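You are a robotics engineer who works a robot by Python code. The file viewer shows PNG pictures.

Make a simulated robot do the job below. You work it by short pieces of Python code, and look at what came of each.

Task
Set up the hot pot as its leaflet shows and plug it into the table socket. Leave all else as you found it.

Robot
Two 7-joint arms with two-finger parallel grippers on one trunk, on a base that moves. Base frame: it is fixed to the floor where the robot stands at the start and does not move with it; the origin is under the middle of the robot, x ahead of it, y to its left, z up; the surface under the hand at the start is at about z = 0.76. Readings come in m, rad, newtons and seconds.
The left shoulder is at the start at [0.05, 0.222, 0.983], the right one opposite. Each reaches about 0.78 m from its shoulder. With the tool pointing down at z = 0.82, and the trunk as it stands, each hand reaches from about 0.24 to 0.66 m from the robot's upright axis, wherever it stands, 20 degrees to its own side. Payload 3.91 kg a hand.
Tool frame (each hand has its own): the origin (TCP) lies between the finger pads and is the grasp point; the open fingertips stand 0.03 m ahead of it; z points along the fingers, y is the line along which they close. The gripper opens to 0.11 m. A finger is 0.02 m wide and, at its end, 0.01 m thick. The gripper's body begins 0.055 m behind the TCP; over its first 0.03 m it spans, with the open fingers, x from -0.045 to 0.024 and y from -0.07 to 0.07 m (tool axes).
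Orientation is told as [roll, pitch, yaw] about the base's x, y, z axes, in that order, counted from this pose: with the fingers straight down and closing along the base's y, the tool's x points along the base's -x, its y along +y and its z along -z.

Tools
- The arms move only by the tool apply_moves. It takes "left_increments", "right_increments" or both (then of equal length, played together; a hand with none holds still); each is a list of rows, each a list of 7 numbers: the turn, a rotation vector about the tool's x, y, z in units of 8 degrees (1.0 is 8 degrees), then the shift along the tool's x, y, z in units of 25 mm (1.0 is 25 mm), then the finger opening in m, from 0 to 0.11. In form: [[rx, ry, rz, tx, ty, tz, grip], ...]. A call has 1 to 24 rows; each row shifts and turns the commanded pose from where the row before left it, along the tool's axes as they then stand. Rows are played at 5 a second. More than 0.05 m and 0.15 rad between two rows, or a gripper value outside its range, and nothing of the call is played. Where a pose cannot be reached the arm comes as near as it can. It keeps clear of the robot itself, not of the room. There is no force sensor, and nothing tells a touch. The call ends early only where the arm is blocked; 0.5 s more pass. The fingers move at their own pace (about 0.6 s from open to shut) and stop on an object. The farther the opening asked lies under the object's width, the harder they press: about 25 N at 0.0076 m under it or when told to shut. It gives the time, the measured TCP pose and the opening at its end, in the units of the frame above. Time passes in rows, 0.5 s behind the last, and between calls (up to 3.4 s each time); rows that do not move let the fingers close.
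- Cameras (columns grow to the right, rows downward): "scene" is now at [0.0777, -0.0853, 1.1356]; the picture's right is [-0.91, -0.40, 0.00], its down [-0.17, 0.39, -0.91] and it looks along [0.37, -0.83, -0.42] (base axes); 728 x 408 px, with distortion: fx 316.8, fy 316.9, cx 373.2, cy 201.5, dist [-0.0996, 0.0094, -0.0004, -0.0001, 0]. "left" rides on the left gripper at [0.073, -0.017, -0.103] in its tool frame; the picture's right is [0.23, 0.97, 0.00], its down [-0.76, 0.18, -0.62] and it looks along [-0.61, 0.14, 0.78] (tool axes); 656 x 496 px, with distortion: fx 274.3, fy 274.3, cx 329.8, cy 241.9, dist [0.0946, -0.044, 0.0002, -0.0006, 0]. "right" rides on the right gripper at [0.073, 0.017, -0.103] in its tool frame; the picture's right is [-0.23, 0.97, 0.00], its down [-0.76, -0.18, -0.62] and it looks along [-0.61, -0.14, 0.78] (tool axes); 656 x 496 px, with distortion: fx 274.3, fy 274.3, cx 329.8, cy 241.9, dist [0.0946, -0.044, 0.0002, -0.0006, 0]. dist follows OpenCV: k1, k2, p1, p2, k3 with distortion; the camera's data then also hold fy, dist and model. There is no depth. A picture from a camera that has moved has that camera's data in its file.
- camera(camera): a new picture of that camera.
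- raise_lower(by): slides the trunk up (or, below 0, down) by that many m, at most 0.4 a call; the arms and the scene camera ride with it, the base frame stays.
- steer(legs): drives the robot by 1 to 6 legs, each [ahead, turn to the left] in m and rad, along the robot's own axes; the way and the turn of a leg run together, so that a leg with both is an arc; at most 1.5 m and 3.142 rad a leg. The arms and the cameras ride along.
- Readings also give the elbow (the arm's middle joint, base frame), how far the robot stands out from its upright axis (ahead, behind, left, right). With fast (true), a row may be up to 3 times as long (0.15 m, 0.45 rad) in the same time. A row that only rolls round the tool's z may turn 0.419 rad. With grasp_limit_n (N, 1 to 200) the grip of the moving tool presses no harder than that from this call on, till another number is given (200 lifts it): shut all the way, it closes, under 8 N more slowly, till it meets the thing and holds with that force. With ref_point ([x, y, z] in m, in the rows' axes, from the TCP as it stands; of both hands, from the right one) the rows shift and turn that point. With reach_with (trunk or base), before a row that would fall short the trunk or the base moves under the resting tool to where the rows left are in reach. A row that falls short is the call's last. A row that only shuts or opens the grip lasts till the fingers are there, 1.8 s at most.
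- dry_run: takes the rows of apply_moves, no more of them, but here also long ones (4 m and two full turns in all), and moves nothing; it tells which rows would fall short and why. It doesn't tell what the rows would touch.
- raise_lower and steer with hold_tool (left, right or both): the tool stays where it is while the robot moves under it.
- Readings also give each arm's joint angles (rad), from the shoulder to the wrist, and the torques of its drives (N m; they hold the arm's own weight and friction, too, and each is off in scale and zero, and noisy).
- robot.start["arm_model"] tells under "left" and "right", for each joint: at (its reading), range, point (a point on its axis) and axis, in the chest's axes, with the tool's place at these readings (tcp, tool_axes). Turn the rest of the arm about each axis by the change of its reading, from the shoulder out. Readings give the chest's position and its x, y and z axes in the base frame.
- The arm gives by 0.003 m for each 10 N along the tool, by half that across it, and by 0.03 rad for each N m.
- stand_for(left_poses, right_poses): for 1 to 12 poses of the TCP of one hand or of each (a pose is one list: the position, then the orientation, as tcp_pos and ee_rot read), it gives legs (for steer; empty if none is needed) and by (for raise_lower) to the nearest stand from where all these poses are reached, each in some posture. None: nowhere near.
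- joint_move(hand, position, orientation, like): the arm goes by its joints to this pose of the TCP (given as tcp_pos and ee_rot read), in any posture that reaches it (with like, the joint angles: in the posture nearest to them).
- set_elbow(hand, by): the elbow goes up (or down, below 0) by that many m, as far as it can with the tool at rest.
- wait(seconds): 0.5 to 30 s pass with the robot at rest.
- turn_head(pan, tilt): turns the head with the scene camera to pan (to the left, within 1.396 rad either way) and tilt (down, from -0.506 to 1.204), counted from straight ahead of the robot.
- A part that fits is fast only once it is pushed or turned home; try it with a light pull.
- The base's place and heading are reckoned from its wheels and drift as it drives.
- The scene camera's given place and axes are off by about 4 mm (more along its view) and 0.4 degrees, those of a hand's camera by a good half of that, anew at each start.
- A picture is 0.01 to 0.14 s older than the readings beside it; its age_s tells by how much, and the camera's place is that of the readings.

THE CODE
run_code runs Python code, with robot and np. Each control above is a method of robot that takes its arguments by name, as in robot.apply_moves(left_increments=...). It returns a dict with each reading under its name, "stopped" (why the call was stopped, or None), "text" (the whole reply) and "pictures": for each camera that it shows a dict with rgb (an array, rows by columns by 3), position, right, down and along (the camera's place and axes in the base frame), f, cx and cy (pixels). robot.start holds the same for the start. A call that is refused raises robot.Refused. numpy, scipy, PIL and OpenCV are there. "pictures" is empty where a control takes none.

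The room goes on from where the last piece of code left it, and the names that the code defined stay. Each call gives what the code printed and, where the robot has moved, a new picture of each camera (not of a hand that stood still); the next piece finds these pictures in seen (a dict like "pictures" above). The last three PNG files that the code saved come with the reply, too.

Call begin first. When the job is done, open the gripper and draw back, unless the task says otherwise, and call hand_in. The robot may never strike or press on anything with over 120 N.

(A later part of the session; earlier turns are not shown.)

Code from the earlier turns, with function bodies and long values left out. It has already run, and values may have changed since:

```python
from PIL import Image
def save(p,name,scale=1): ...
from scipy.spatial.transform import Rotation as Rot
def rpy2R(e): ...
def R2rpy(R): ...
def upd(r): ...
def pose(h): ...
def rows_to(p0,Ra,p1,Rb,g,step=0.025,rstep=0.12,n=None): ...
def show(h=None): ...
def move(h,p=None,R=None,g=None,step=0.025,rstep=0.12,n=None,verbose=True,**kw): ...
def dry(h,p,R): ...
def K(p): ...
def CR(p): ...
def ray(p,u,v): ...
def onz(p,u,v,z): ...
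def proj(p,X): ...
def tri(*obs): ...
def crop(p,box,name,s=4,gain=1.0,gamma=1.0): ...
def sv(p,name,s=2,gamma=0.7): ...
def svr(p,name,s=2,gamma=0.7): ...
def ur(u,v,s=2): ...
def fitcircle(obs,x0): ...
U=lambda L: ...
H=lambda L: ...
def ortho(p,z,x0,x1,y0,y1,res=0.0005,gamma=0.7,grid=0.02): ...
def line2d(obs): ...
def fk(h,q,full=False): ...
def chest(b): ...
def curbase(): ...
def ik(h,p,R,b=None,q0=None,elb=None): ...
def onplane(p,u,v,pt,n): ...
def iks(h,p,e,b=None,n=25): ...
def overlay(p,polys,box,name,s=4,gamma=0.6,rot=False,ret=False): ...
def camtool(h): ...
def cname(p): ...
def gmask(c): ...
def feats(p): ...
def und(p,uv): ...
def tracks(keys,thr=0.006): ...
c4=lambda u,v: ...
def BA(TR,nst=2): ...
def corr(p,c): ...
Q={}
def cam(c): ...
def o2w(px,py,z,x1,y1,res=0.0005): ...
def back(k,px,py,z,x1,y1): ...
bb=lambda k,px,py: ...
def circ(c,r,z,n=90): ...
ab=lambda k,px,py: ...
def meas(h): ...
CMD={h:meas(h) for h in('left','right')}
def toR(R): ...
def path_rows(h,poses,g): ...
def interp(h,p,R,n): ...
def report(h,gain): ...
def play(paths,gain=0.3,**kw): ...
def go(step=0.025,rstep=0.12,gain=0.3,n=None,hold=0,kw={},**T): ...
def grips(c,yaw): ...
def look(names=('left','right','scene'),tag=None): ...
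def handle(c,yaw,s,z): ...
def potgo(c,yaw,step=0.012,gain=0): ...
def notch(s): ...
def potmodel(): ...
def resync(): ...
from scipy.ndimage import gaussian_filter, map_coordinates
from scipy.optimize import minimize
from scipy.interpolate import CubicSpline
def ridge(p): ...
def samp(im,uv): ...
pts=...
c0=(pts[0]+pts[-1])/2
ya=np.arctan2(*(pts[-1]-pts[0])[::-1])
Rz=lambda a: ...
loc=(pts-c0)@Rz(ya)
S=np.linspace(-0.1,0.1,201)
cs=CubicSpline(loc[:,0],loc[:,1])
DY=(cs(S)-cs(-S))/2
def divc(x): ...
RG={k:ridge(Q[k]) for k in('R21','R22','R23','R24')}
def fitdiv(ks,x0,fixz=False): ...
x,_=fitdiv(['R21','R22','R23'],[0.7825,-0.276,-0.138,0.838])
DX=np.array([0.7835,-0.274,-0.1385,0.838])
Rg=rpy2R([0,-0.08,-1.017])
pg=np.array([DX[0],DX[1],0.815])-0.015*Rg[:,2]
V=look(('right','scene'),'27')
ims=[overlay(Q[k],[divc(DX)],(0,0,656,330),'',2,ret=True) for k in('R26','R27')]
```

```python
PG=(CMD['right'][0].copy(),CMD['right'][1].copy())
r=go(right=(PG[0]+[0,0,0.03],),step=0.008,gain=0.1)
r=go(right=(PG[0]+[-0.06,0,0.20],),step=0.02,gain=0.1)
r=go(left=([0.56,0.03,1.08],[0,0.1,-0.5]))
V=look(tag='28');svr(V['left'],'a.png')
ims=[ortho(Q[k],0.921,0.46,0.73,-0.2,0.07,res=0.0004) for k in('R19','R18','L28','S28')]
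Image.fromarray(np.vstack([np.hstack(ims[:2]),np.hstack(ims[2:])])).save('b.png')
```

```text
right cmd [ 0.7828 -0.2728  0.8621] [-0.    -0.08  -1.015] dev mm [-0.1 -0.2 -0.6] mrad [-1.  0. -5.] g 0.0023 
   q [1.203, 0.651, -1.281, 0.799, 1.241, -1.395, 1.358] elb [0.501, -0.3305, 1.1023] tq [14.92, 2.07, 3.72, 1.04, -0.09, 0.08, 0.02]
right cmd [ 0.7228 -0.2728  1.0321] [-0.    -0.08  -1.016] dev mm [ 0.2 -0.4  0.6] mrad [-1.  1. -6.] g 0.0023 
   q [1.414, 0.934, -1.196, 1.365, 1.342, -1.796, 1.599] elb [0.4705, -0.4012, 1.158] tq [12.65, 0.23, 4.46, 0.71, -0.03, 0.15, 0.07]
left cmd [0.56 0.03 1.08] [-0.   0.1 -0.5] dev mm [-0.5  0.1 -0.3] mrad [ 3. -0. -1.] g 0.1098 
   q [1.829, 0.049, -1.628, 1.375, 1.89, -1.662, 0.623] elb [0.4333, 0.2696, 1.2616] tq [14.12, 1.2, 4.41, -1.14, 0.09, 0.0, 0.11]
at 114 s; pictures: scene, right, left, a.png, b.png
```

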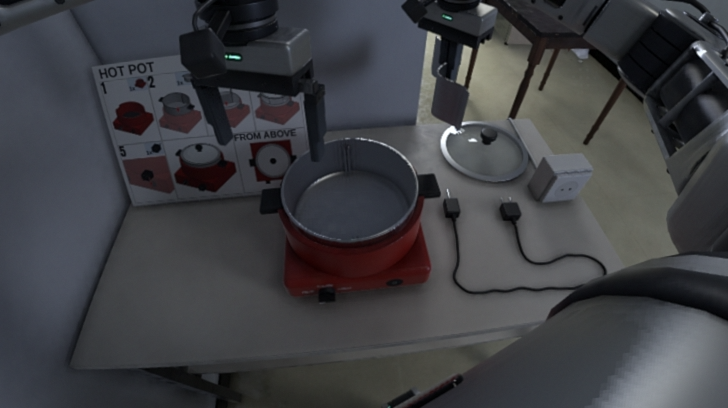

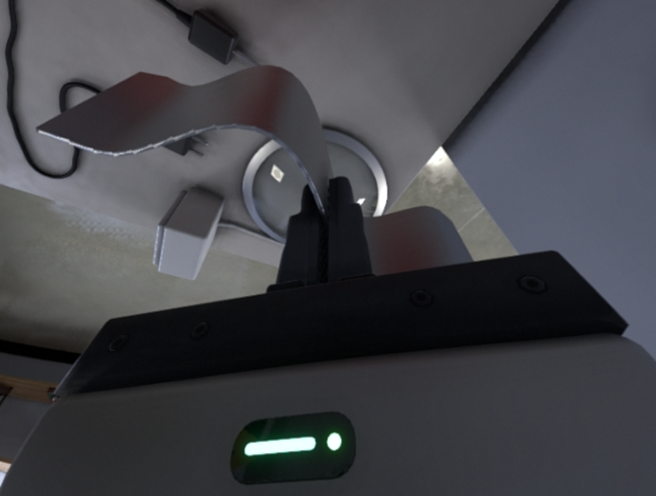

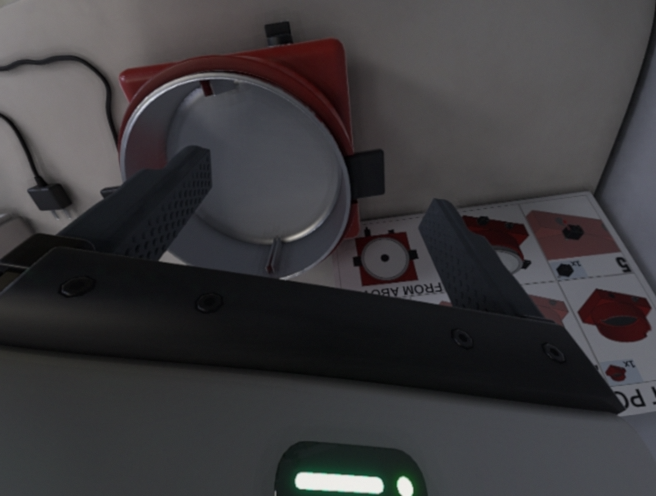

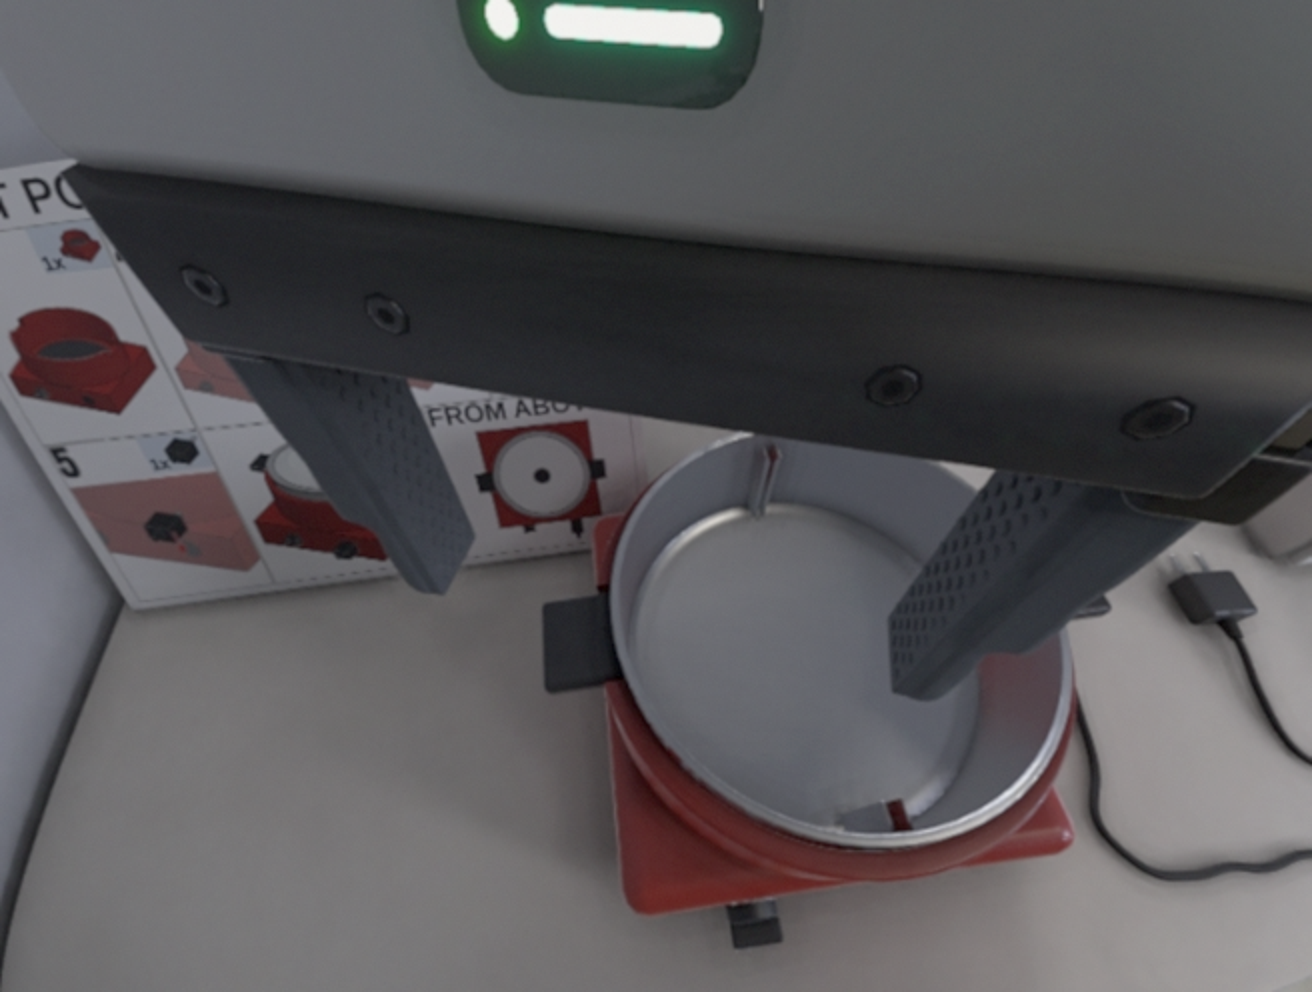

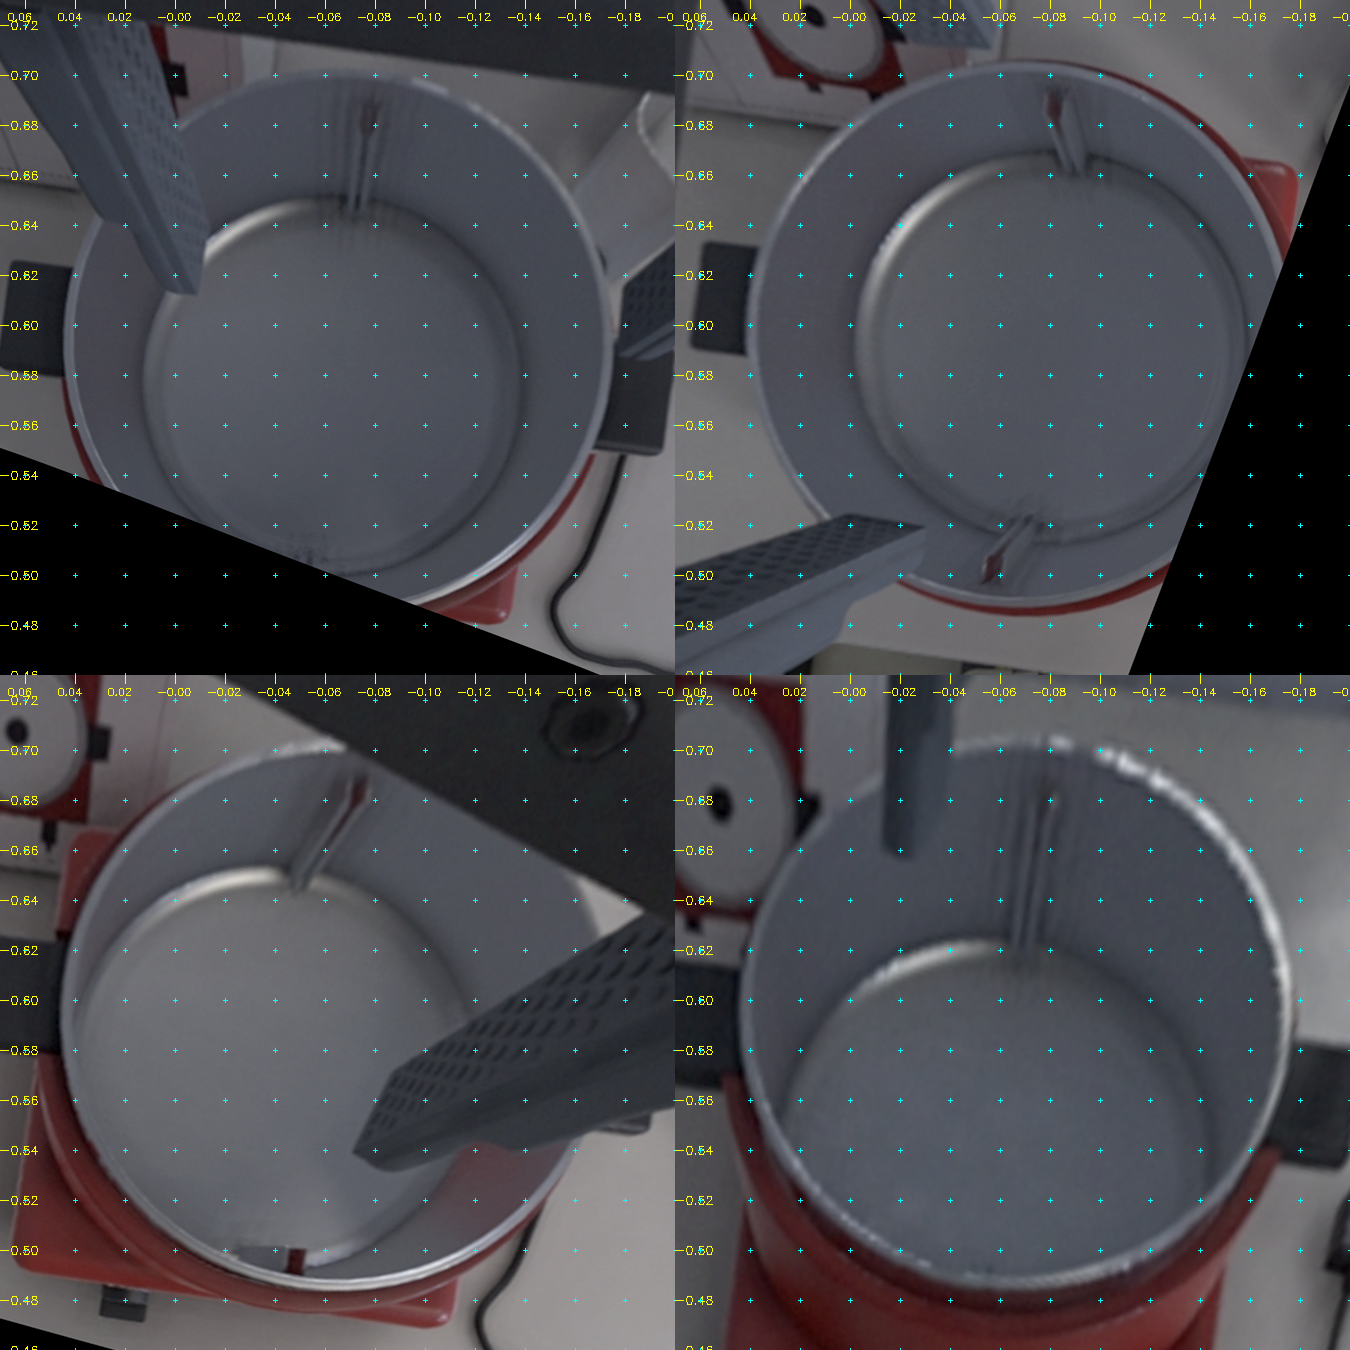

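```python
r=go(left=([0.52,0.17,1.06],[0,-0.2,-1.2]))
DC=np.array([0.7825,-0.2735,0.762])   # divider bottom centre at the grasp
def divpose(c,dyaw=0.0):
    D=Rot.from_euler('z',dyaw).as_matrix();return np.array(c)+D@(PG[0]-DC),D@PG[1]
SL=np.array([0.5955,-0.0655])
r=go(right=divpose([SL[0],SL[1],0.962]),step=0.02,gain=0.2)
r=go(right=divpose([SL[0],SL[1],0.930]),step=0.01,gain=0.2)
V=look(tag='29')
crop(V['right'],(0,0,560,300),'a.png',3,1.2,0.6)
crop(V['scene'],(260,60,450,270),'b.png',5,1.2,0.6)
svr(V['left'],'c.png')
```

```text
left cmd [0.52 0.17 1.06] [ 0.  -0.2 -1.2] dev mm [-0.9 -0.4  0.2] mrad [-6. -3.  2.] g 0.1098 
   q [1.702, 0.724, -1.524, 1.958, 1.744, -1.452, -0.155] elb [0.3464, 0.4459, 1.2166] tq [12.54, -1.1, 4.45, -0.75, 0.18, 0.06, 0.1]
right cmd [ 0.5958 -0.0648  1.0321] [-0.    -0.08  -1.015] dev mm [-2.1 -0.2  0.6] mrad [-2.  2. -6.] g 0.0023 
   q [1.527, 0.644, -1.368, 1.834, 1.529, -1.812, 2.395] elb [0.5169, -0.3274, 1.1692] tq [12.23, -0.88, 5.12, 0.21, 0.06, -0.01, 0.14]
right cmd [ 0.5958 -0.0648  1.0001] [-0.    -0.08  -1.015] dev mm [-0.7  0.2  0.8] mrad [-1.  2. -5.] g 0.0023 
   q [1.466, 0.651, -1.4, 1.84, 1.464, -1.756, 2.389] elb [0.5139, -0.3267, 1.1555] tq [11.11, -0.53, 4.78, 0.61, -0.11, 0.15, 0.07]
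at 120 s; pictures: scene, right, left, a.png, b.png, c.png
```

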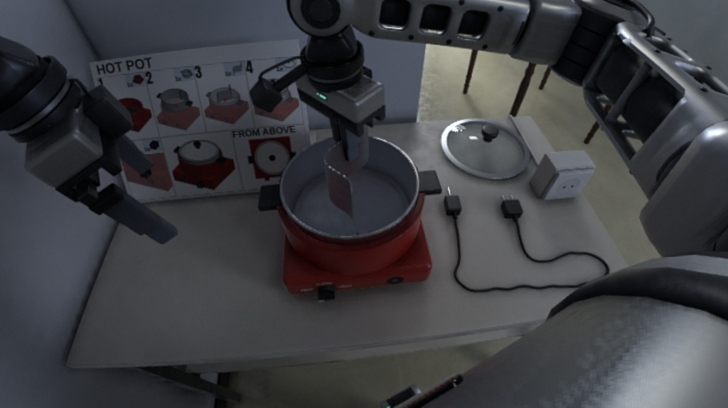

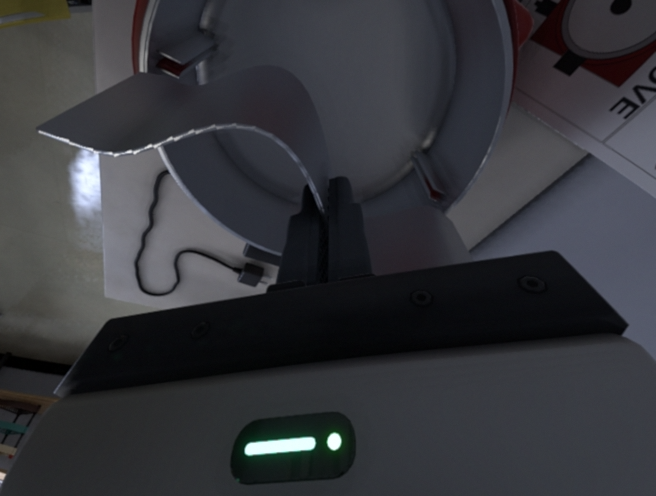

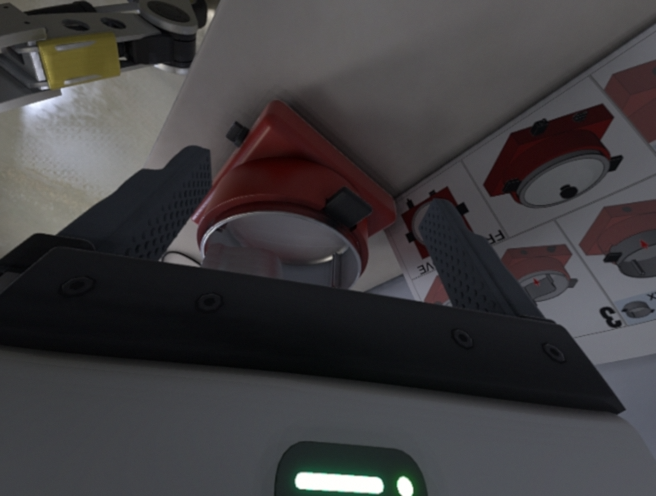

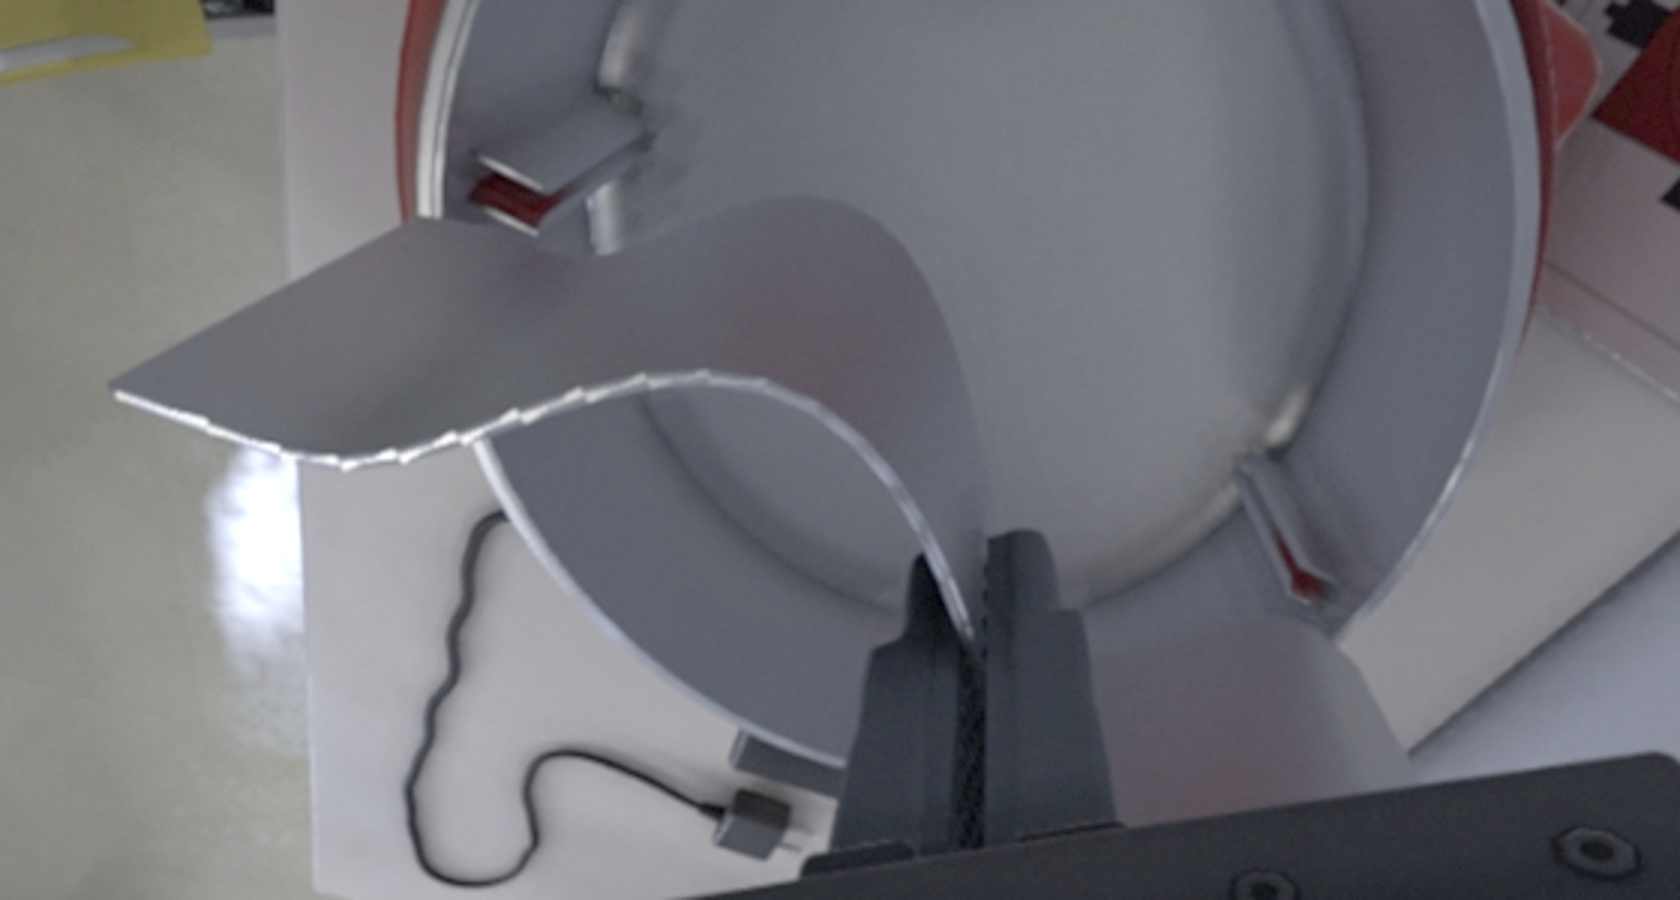

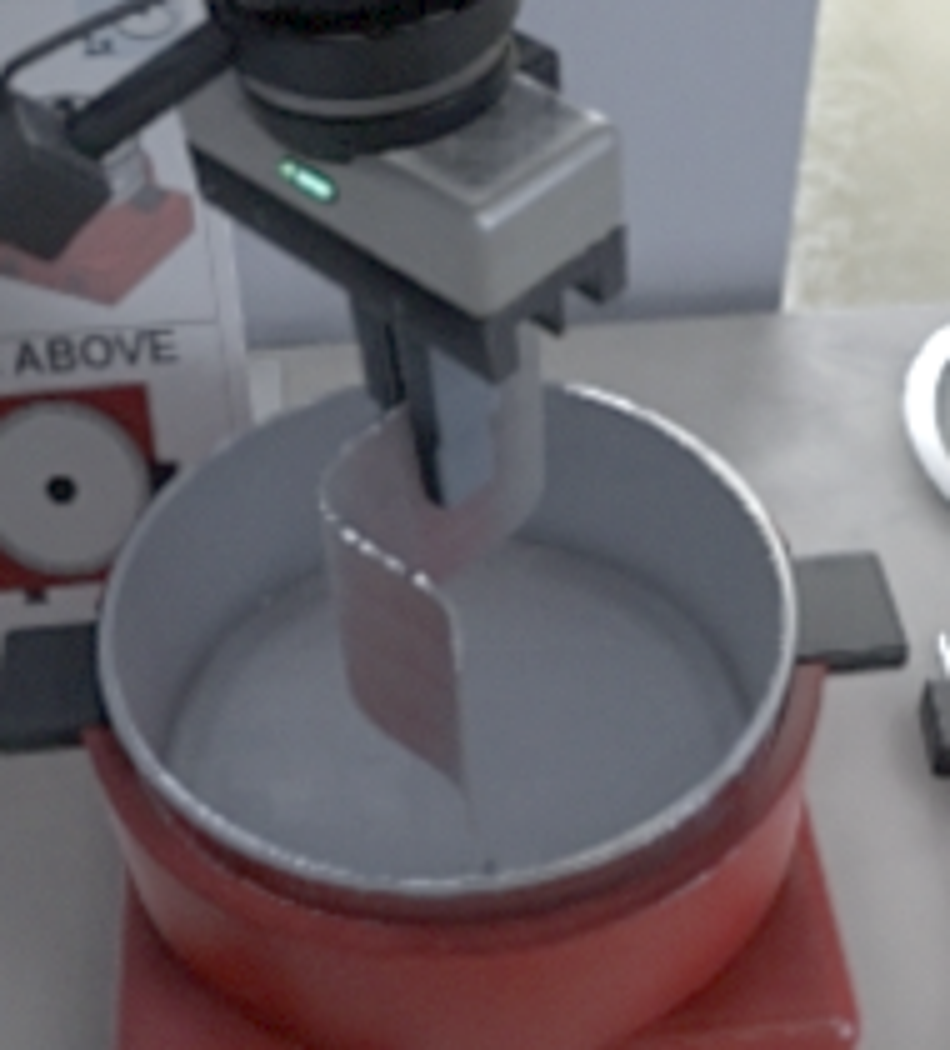

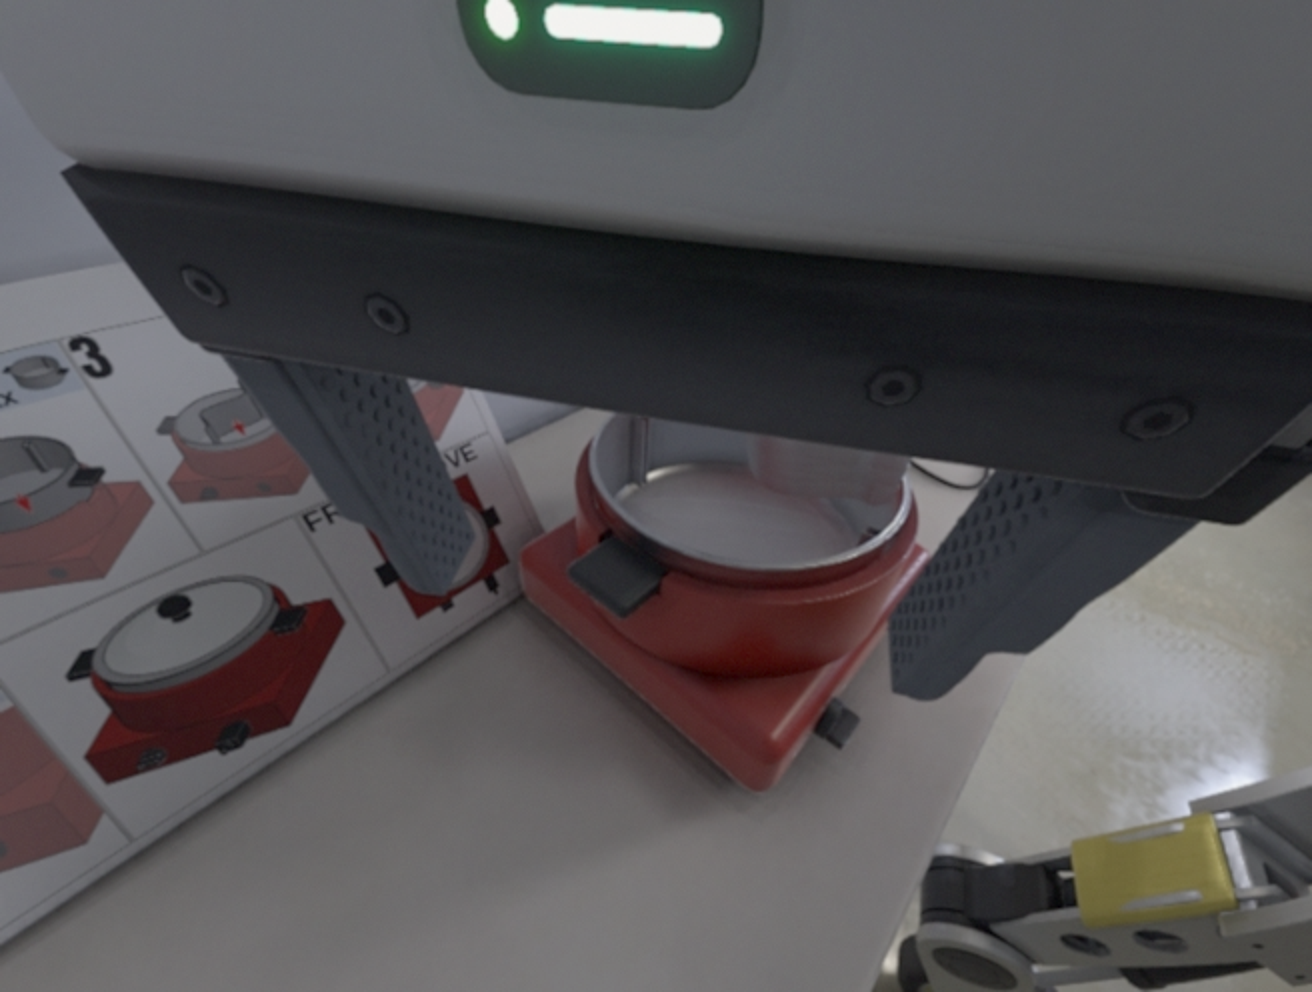

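```python
r=go(left=([0.64,0.20,1.06],[0,-0.1,-1.45]))
r=go(right=divpose([SL[0],SL[1],0.923]),step=0.004,gain=0.2)
V=look(tag='30')
def divmodel(c,dyaw=0):
    x=[c[0],c[1],-0.1385+dyaw,c[2]];b=divc(x);x[3]+=0.078;t=divc(x)
    return [b,t,[t[0],b[0]-[0,0,0.09]],[t[-1],b[-1]-[0,0,0.09]]]
a=overlay(V['right'],[],(110,20,240,110),'',6,ret=True);b=overlay(V['right'],[],(380,150,490,240),'',6,ret=True)
Image.fromarray(np.hstack([a,b])).save('a.png')
overlay(V['right'],divmodel([SL[0],SL[1],0.923]),(0,0,560,300),'b.png',3)
svr(V['left'],'c.png')
```

```text
left cmd [0.64 0.2  1.06] [ 0.   -0.1  -1.45] dev mm [-1.2  0.7 -1.9] mrad [-4.  9.  1.] g 0.1098 
   q [1.7, 0.435, -1.56, 1.285, 1.744, -1.6, -0.787] elb [0.3966, 0.3783, 1.2199] tq [16.4, -1.0, 4.46, 0.17, 0.14, 0.13, 0.12]
right cmd [ 0.5958 -0.0648  0.9931] [-0.    -0.08  -1.015] dev mm [-0.3 -0.7  0.3] mrad [-1.  1.  5.] g 0.0023 
   q [1.445, 0.654, -1.412, 1.841, 1.442, -1.737, 2.377] elb [0.5123, -0.3302, 1.1546] tq [11.55, 0.0, 4.88, 0.25, -0.06, 0.13, 0.02]
at 122 s; pictures: scene, right, left, a.png, b.png, c.png
```

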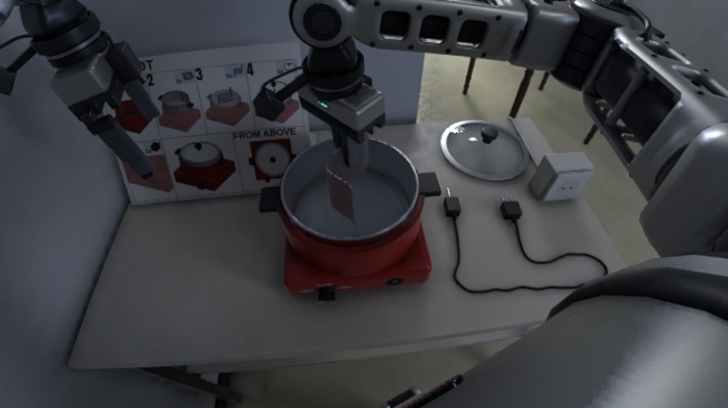

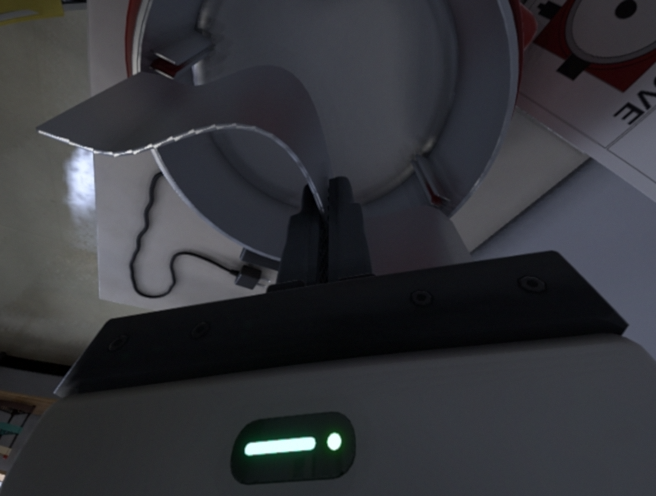

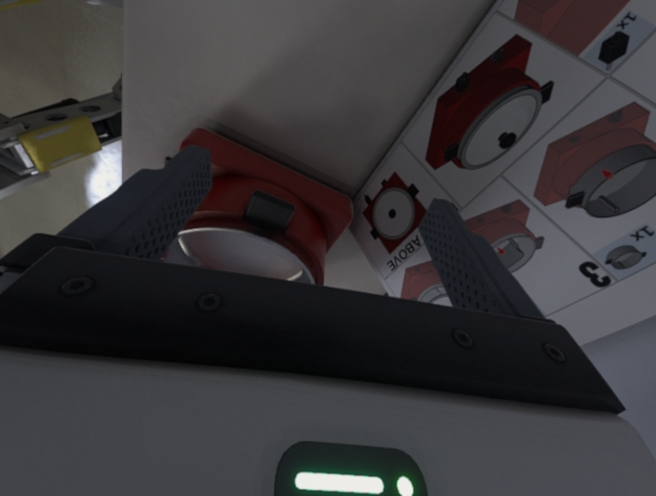

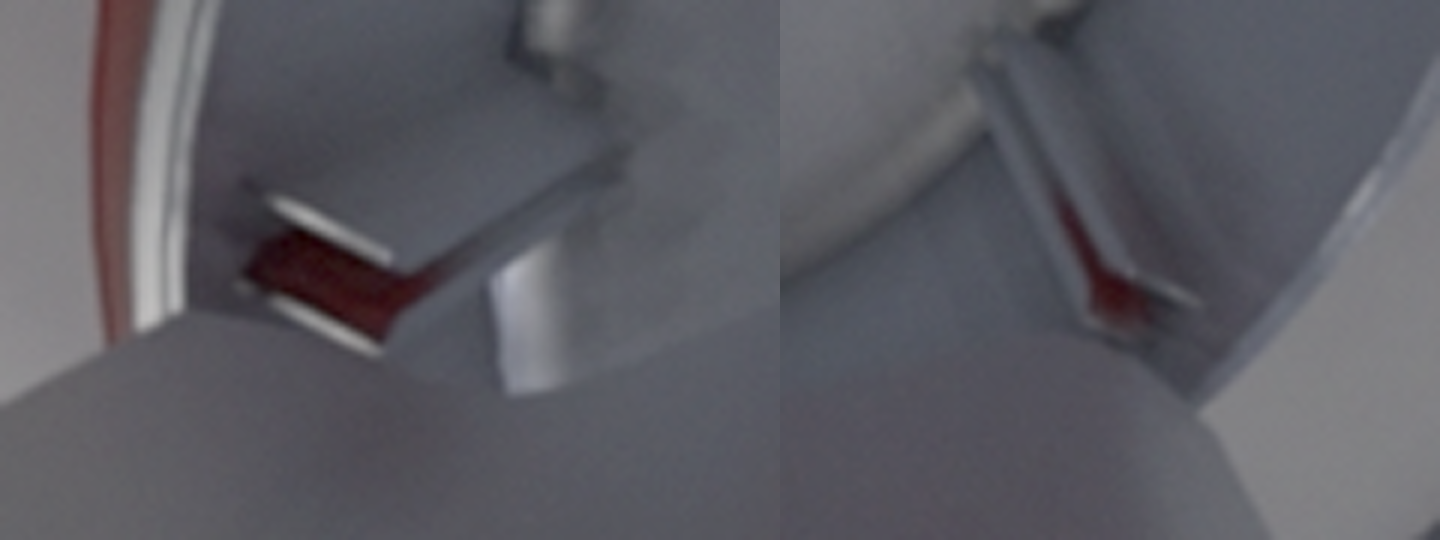

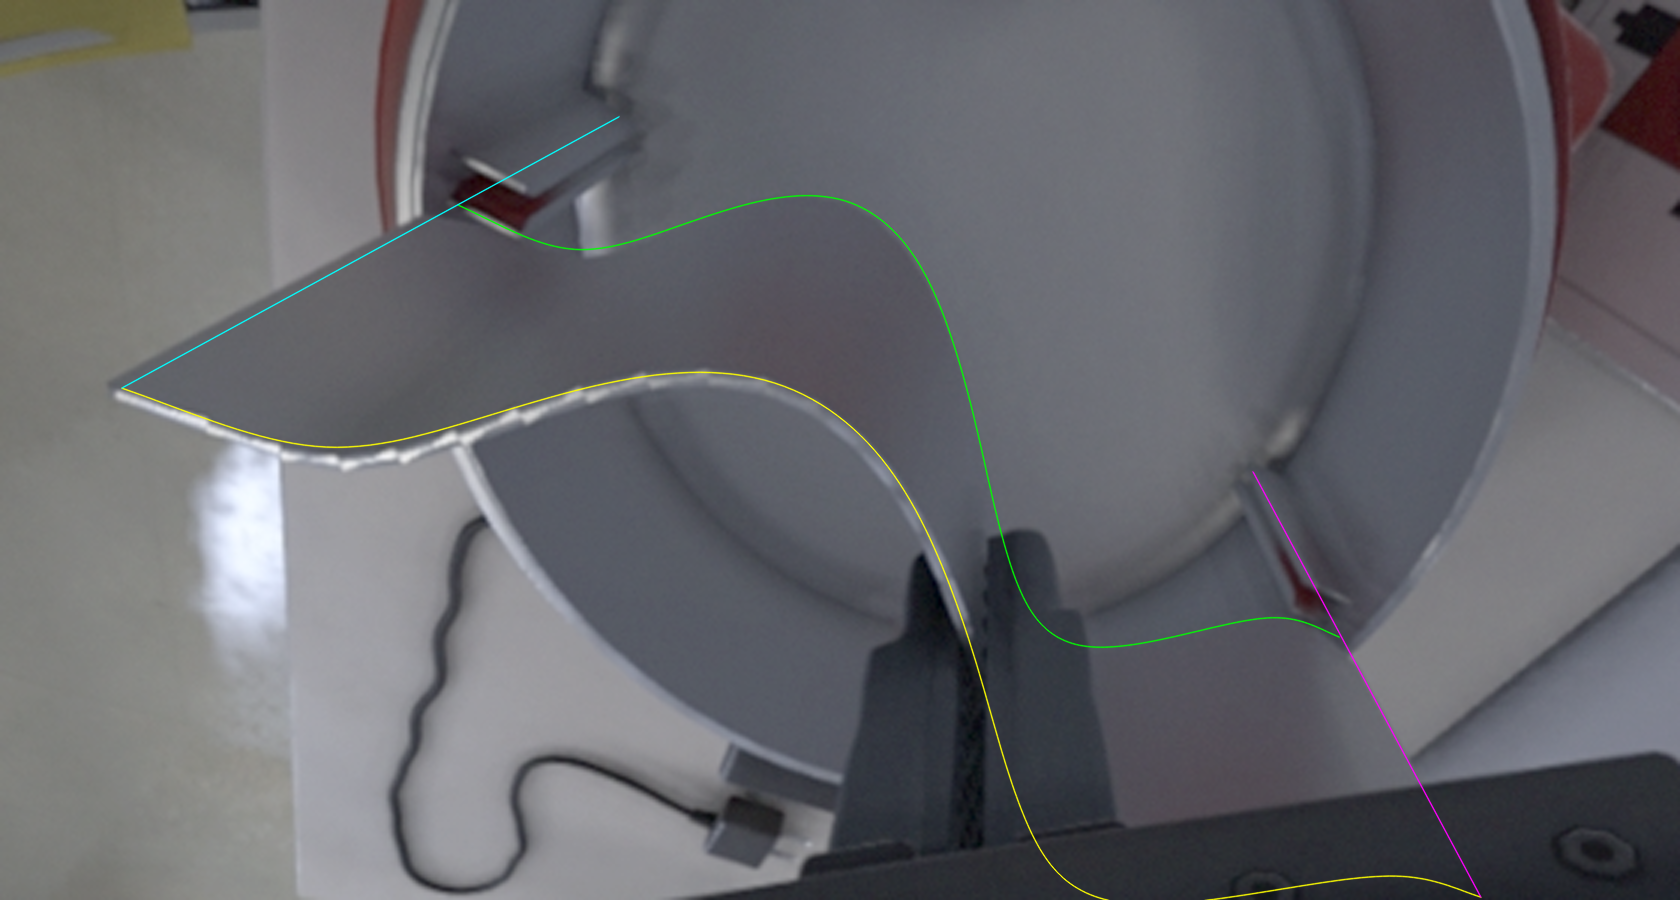

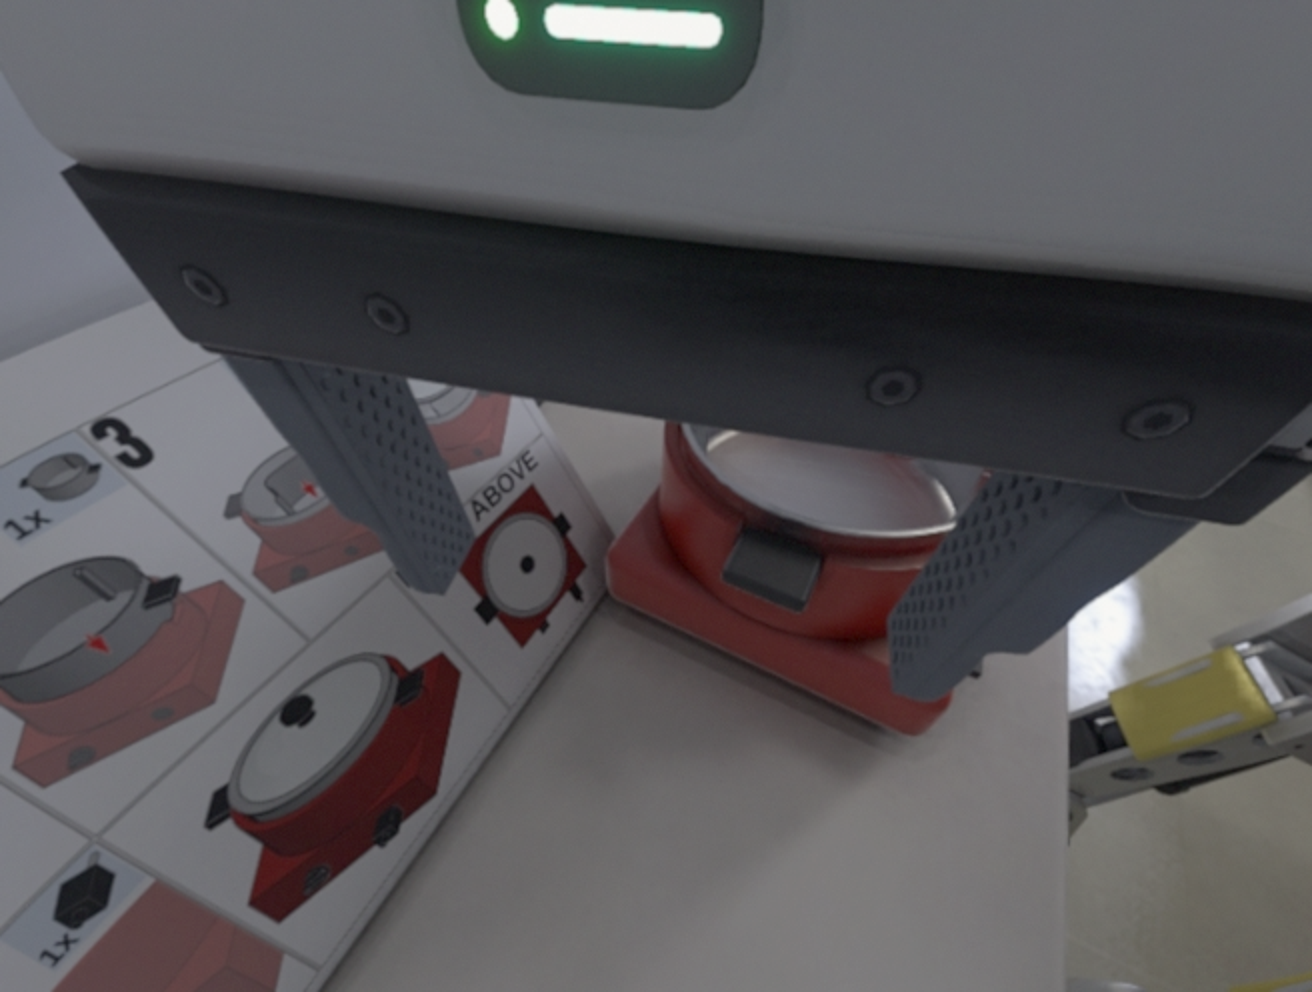

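```python
SL2=SL+[0,0.0007]
for z in(0.912,0.898):
    r=go(right=divpose([SL2[0],SL2[1],z],-0.003),step=0.003,gain=0)
    if r['stopped'] or np.linalg.norm(meas('right')[0]-CMD['right'][0])>0.0028:break
V=look(tag='31')
a=overlay(V['right'],[],(90,20,220,130),'',6,ret=True);b=overlay(V['right'],[],(390,150,500,260),'',6,ret=True)
Image.fromarray(np.hstack([a,b])).save('a.png')
```

```text
right cmd [ 0.5958 -0.0641  0.9821] [-0.    -0.08  -1.018] dev mm [0.1 0.1 0.7] mrad [ 1. -0. -3.] g 0.0023 
   q [1.424, 0.653, -1.421, 1.84, 1.419, -1.717, 2.388] elb [0.5119, -0.33, 1.1483] tq [11.71, -0.85, 4.64, 0.33, -0.06, 0.11, 0.03]
right cmd [ 0.5958 -0.0641  0.9681] [-0.    -0.08  -1.018] dev mm [-0.7  0.1 -0.6] mrad [1. 1. 2.] g 0.0023 
   q [1.396, 0.651, -1.436, 1.834, 1.391, -1.693, 2.381] elb [0.5105, -0.3317, 1.1408] tq [12.0, -0.24, 4.5, 0.58, -0.07, 0.01, 0.24]
at 125 s; pictures: scene, right, a.png
```

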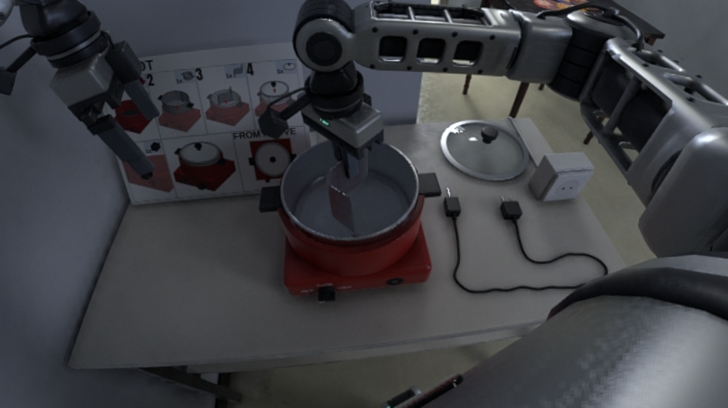

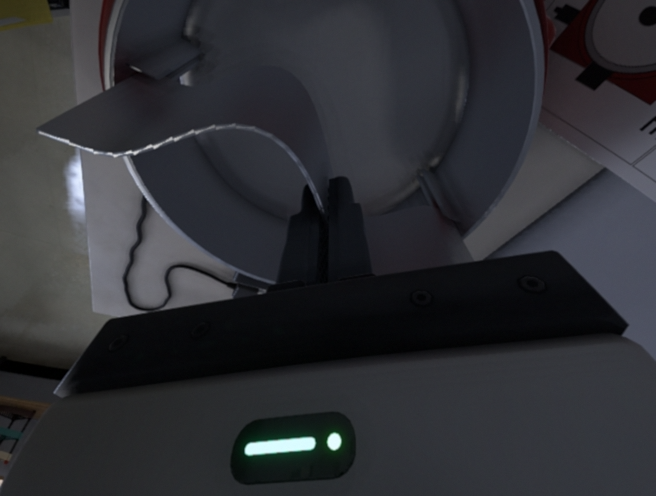

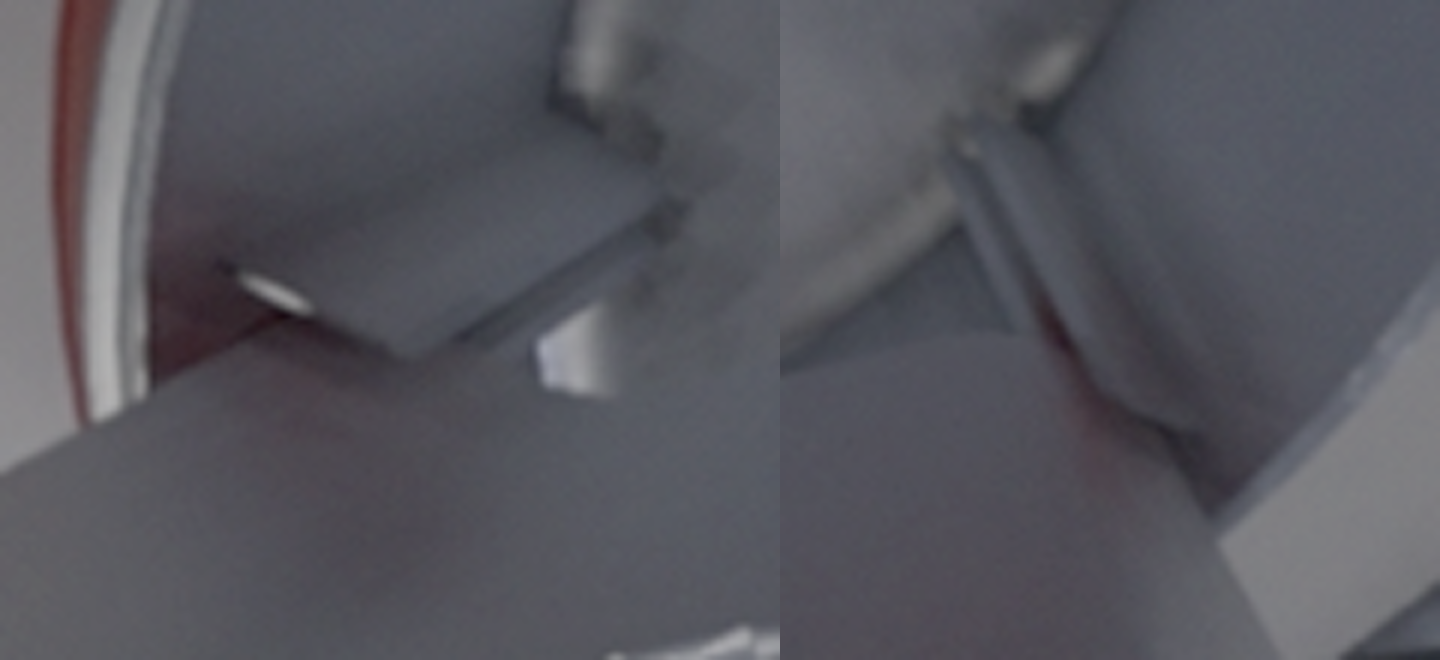

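```python
for z in(0.885,0.865,0.848,0.840,0.836,0.833,0.830):
    r=go(right=divpose([SL2[0],SL2[1],z],-0.003),step=0.004,gain=0)
    if r['stopped'] or (meas('right')[0]-CMD['right'][0])[2]>0.0028:break
V=look(tag='32')
crop(V['right'],(0,0,560,300),'a.png',3,1.2,0.6)
crop(V['scene'],(260,80,450,270),'b.png',5,1.2,0.6)
```

```text
right cmd [ 0.5958 -0.0641  0.9551] [-0.    -0.08  -1.018] dev mm [-0.6  0.2 -0.1] mrad [1. 1. 1.] g 0.0023 
   q [1.374, 0.651, -1.447, 1.833, 1.367, -1.672, 2.381] elb [0.5102, -0.3282, 1.1344] tq [11.87, -0.23, 4.85, 0.84, -0.05, -0.01, 0.17]
right cmd [ 0.5958 -0.0641  0.9351] [-0.    -0.08  -1.018] dev mm [-0.2  0.7 -0.9] mrad [1. 0. 1.] g 0.0023 
   q [1.335, 0.648, -1.468, 1.819, 1.325, -1.635, 2.375] elb [0.5074, -0.3272, 1.1257] tq [12.02, -0.91, 4.77, 0.5, -0.03, -0.12, 0.1]
right cmd [ 0.5958 -0.0641  0.9181] [-0.    -0.08  -1.018] dev mm [-0.9  1.8  0.1] mrad [-0.  1.  0.] g 0.0023 
   q [1.306, 0.642, -1.482, 1.806, 1.295, -1.609, 2.374] elb [0.5069, -0.33, 1.1183] tq [11.37, -0.13, 4.87, 1.33, -0.09, 0.13, 0.14]
right cmd [ 0.5958 -0.0641  0.9101] [-0.    -0.08  -1.018] dev mm [0.5 0.7 0.3] mrad [-1.  1. -1.] g 0.0023 
   q [1.292, 0.642, -1.489, 1.798, 1.279, -1.595, 2.37] elb [0.5056, -0.3251, 1.1138] tq [12.03, -0.79, 4.6, 1.32, -0.04, 0.11, 0.1]
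right cmd [ 0.5958 -0.0641  0.9061] [-0.    -0.08  -1.018] dev mm [0.2 0.5 0.1] mrad [-1. -0. -2.] g 0.0023 
   q [1.283, 0.641, -1.492, 1.794, 1.269, -1.587, 2.37] elb [0.504, -0.3271, 1.1123] tq [11.29, -0.75, 4.15, 1.05, 0.18, -0.04, -0.01]
right cmd [ 0.5958 -0.0641  0.9031] [-0.    -0.08  -1.018] dev mm [0.1 0.3 2.7] mrad [-1.  1. -1.] g 0.0023 
   q [1.281, 0.639, -1.492, 1.792, 1.269, -1.587, 2.368] elb [0.504, -0.3271, 1.1123] tq [8.8, -1.19, 3.53, 0.31, -0.1, 0.5, 0.05]
right cmd [ 0.5958 -0.0641  0.9001] [-0.    -0.08  -1.018] dev mm [0.3 0.2 5.9] mrad [-1. -1. -1.] g 0.0023 
   q [1.281, 0.639, -1.491, 1.791, 1.267, -1.587, 2.367] elb [0.504, -0.3271, 1.1123] tq [6.57, -1.41, 2.51, 0.29, -0.2, 0.92, 0.0]
at 132 s; pictures: scene, right, a.png, b.png
```

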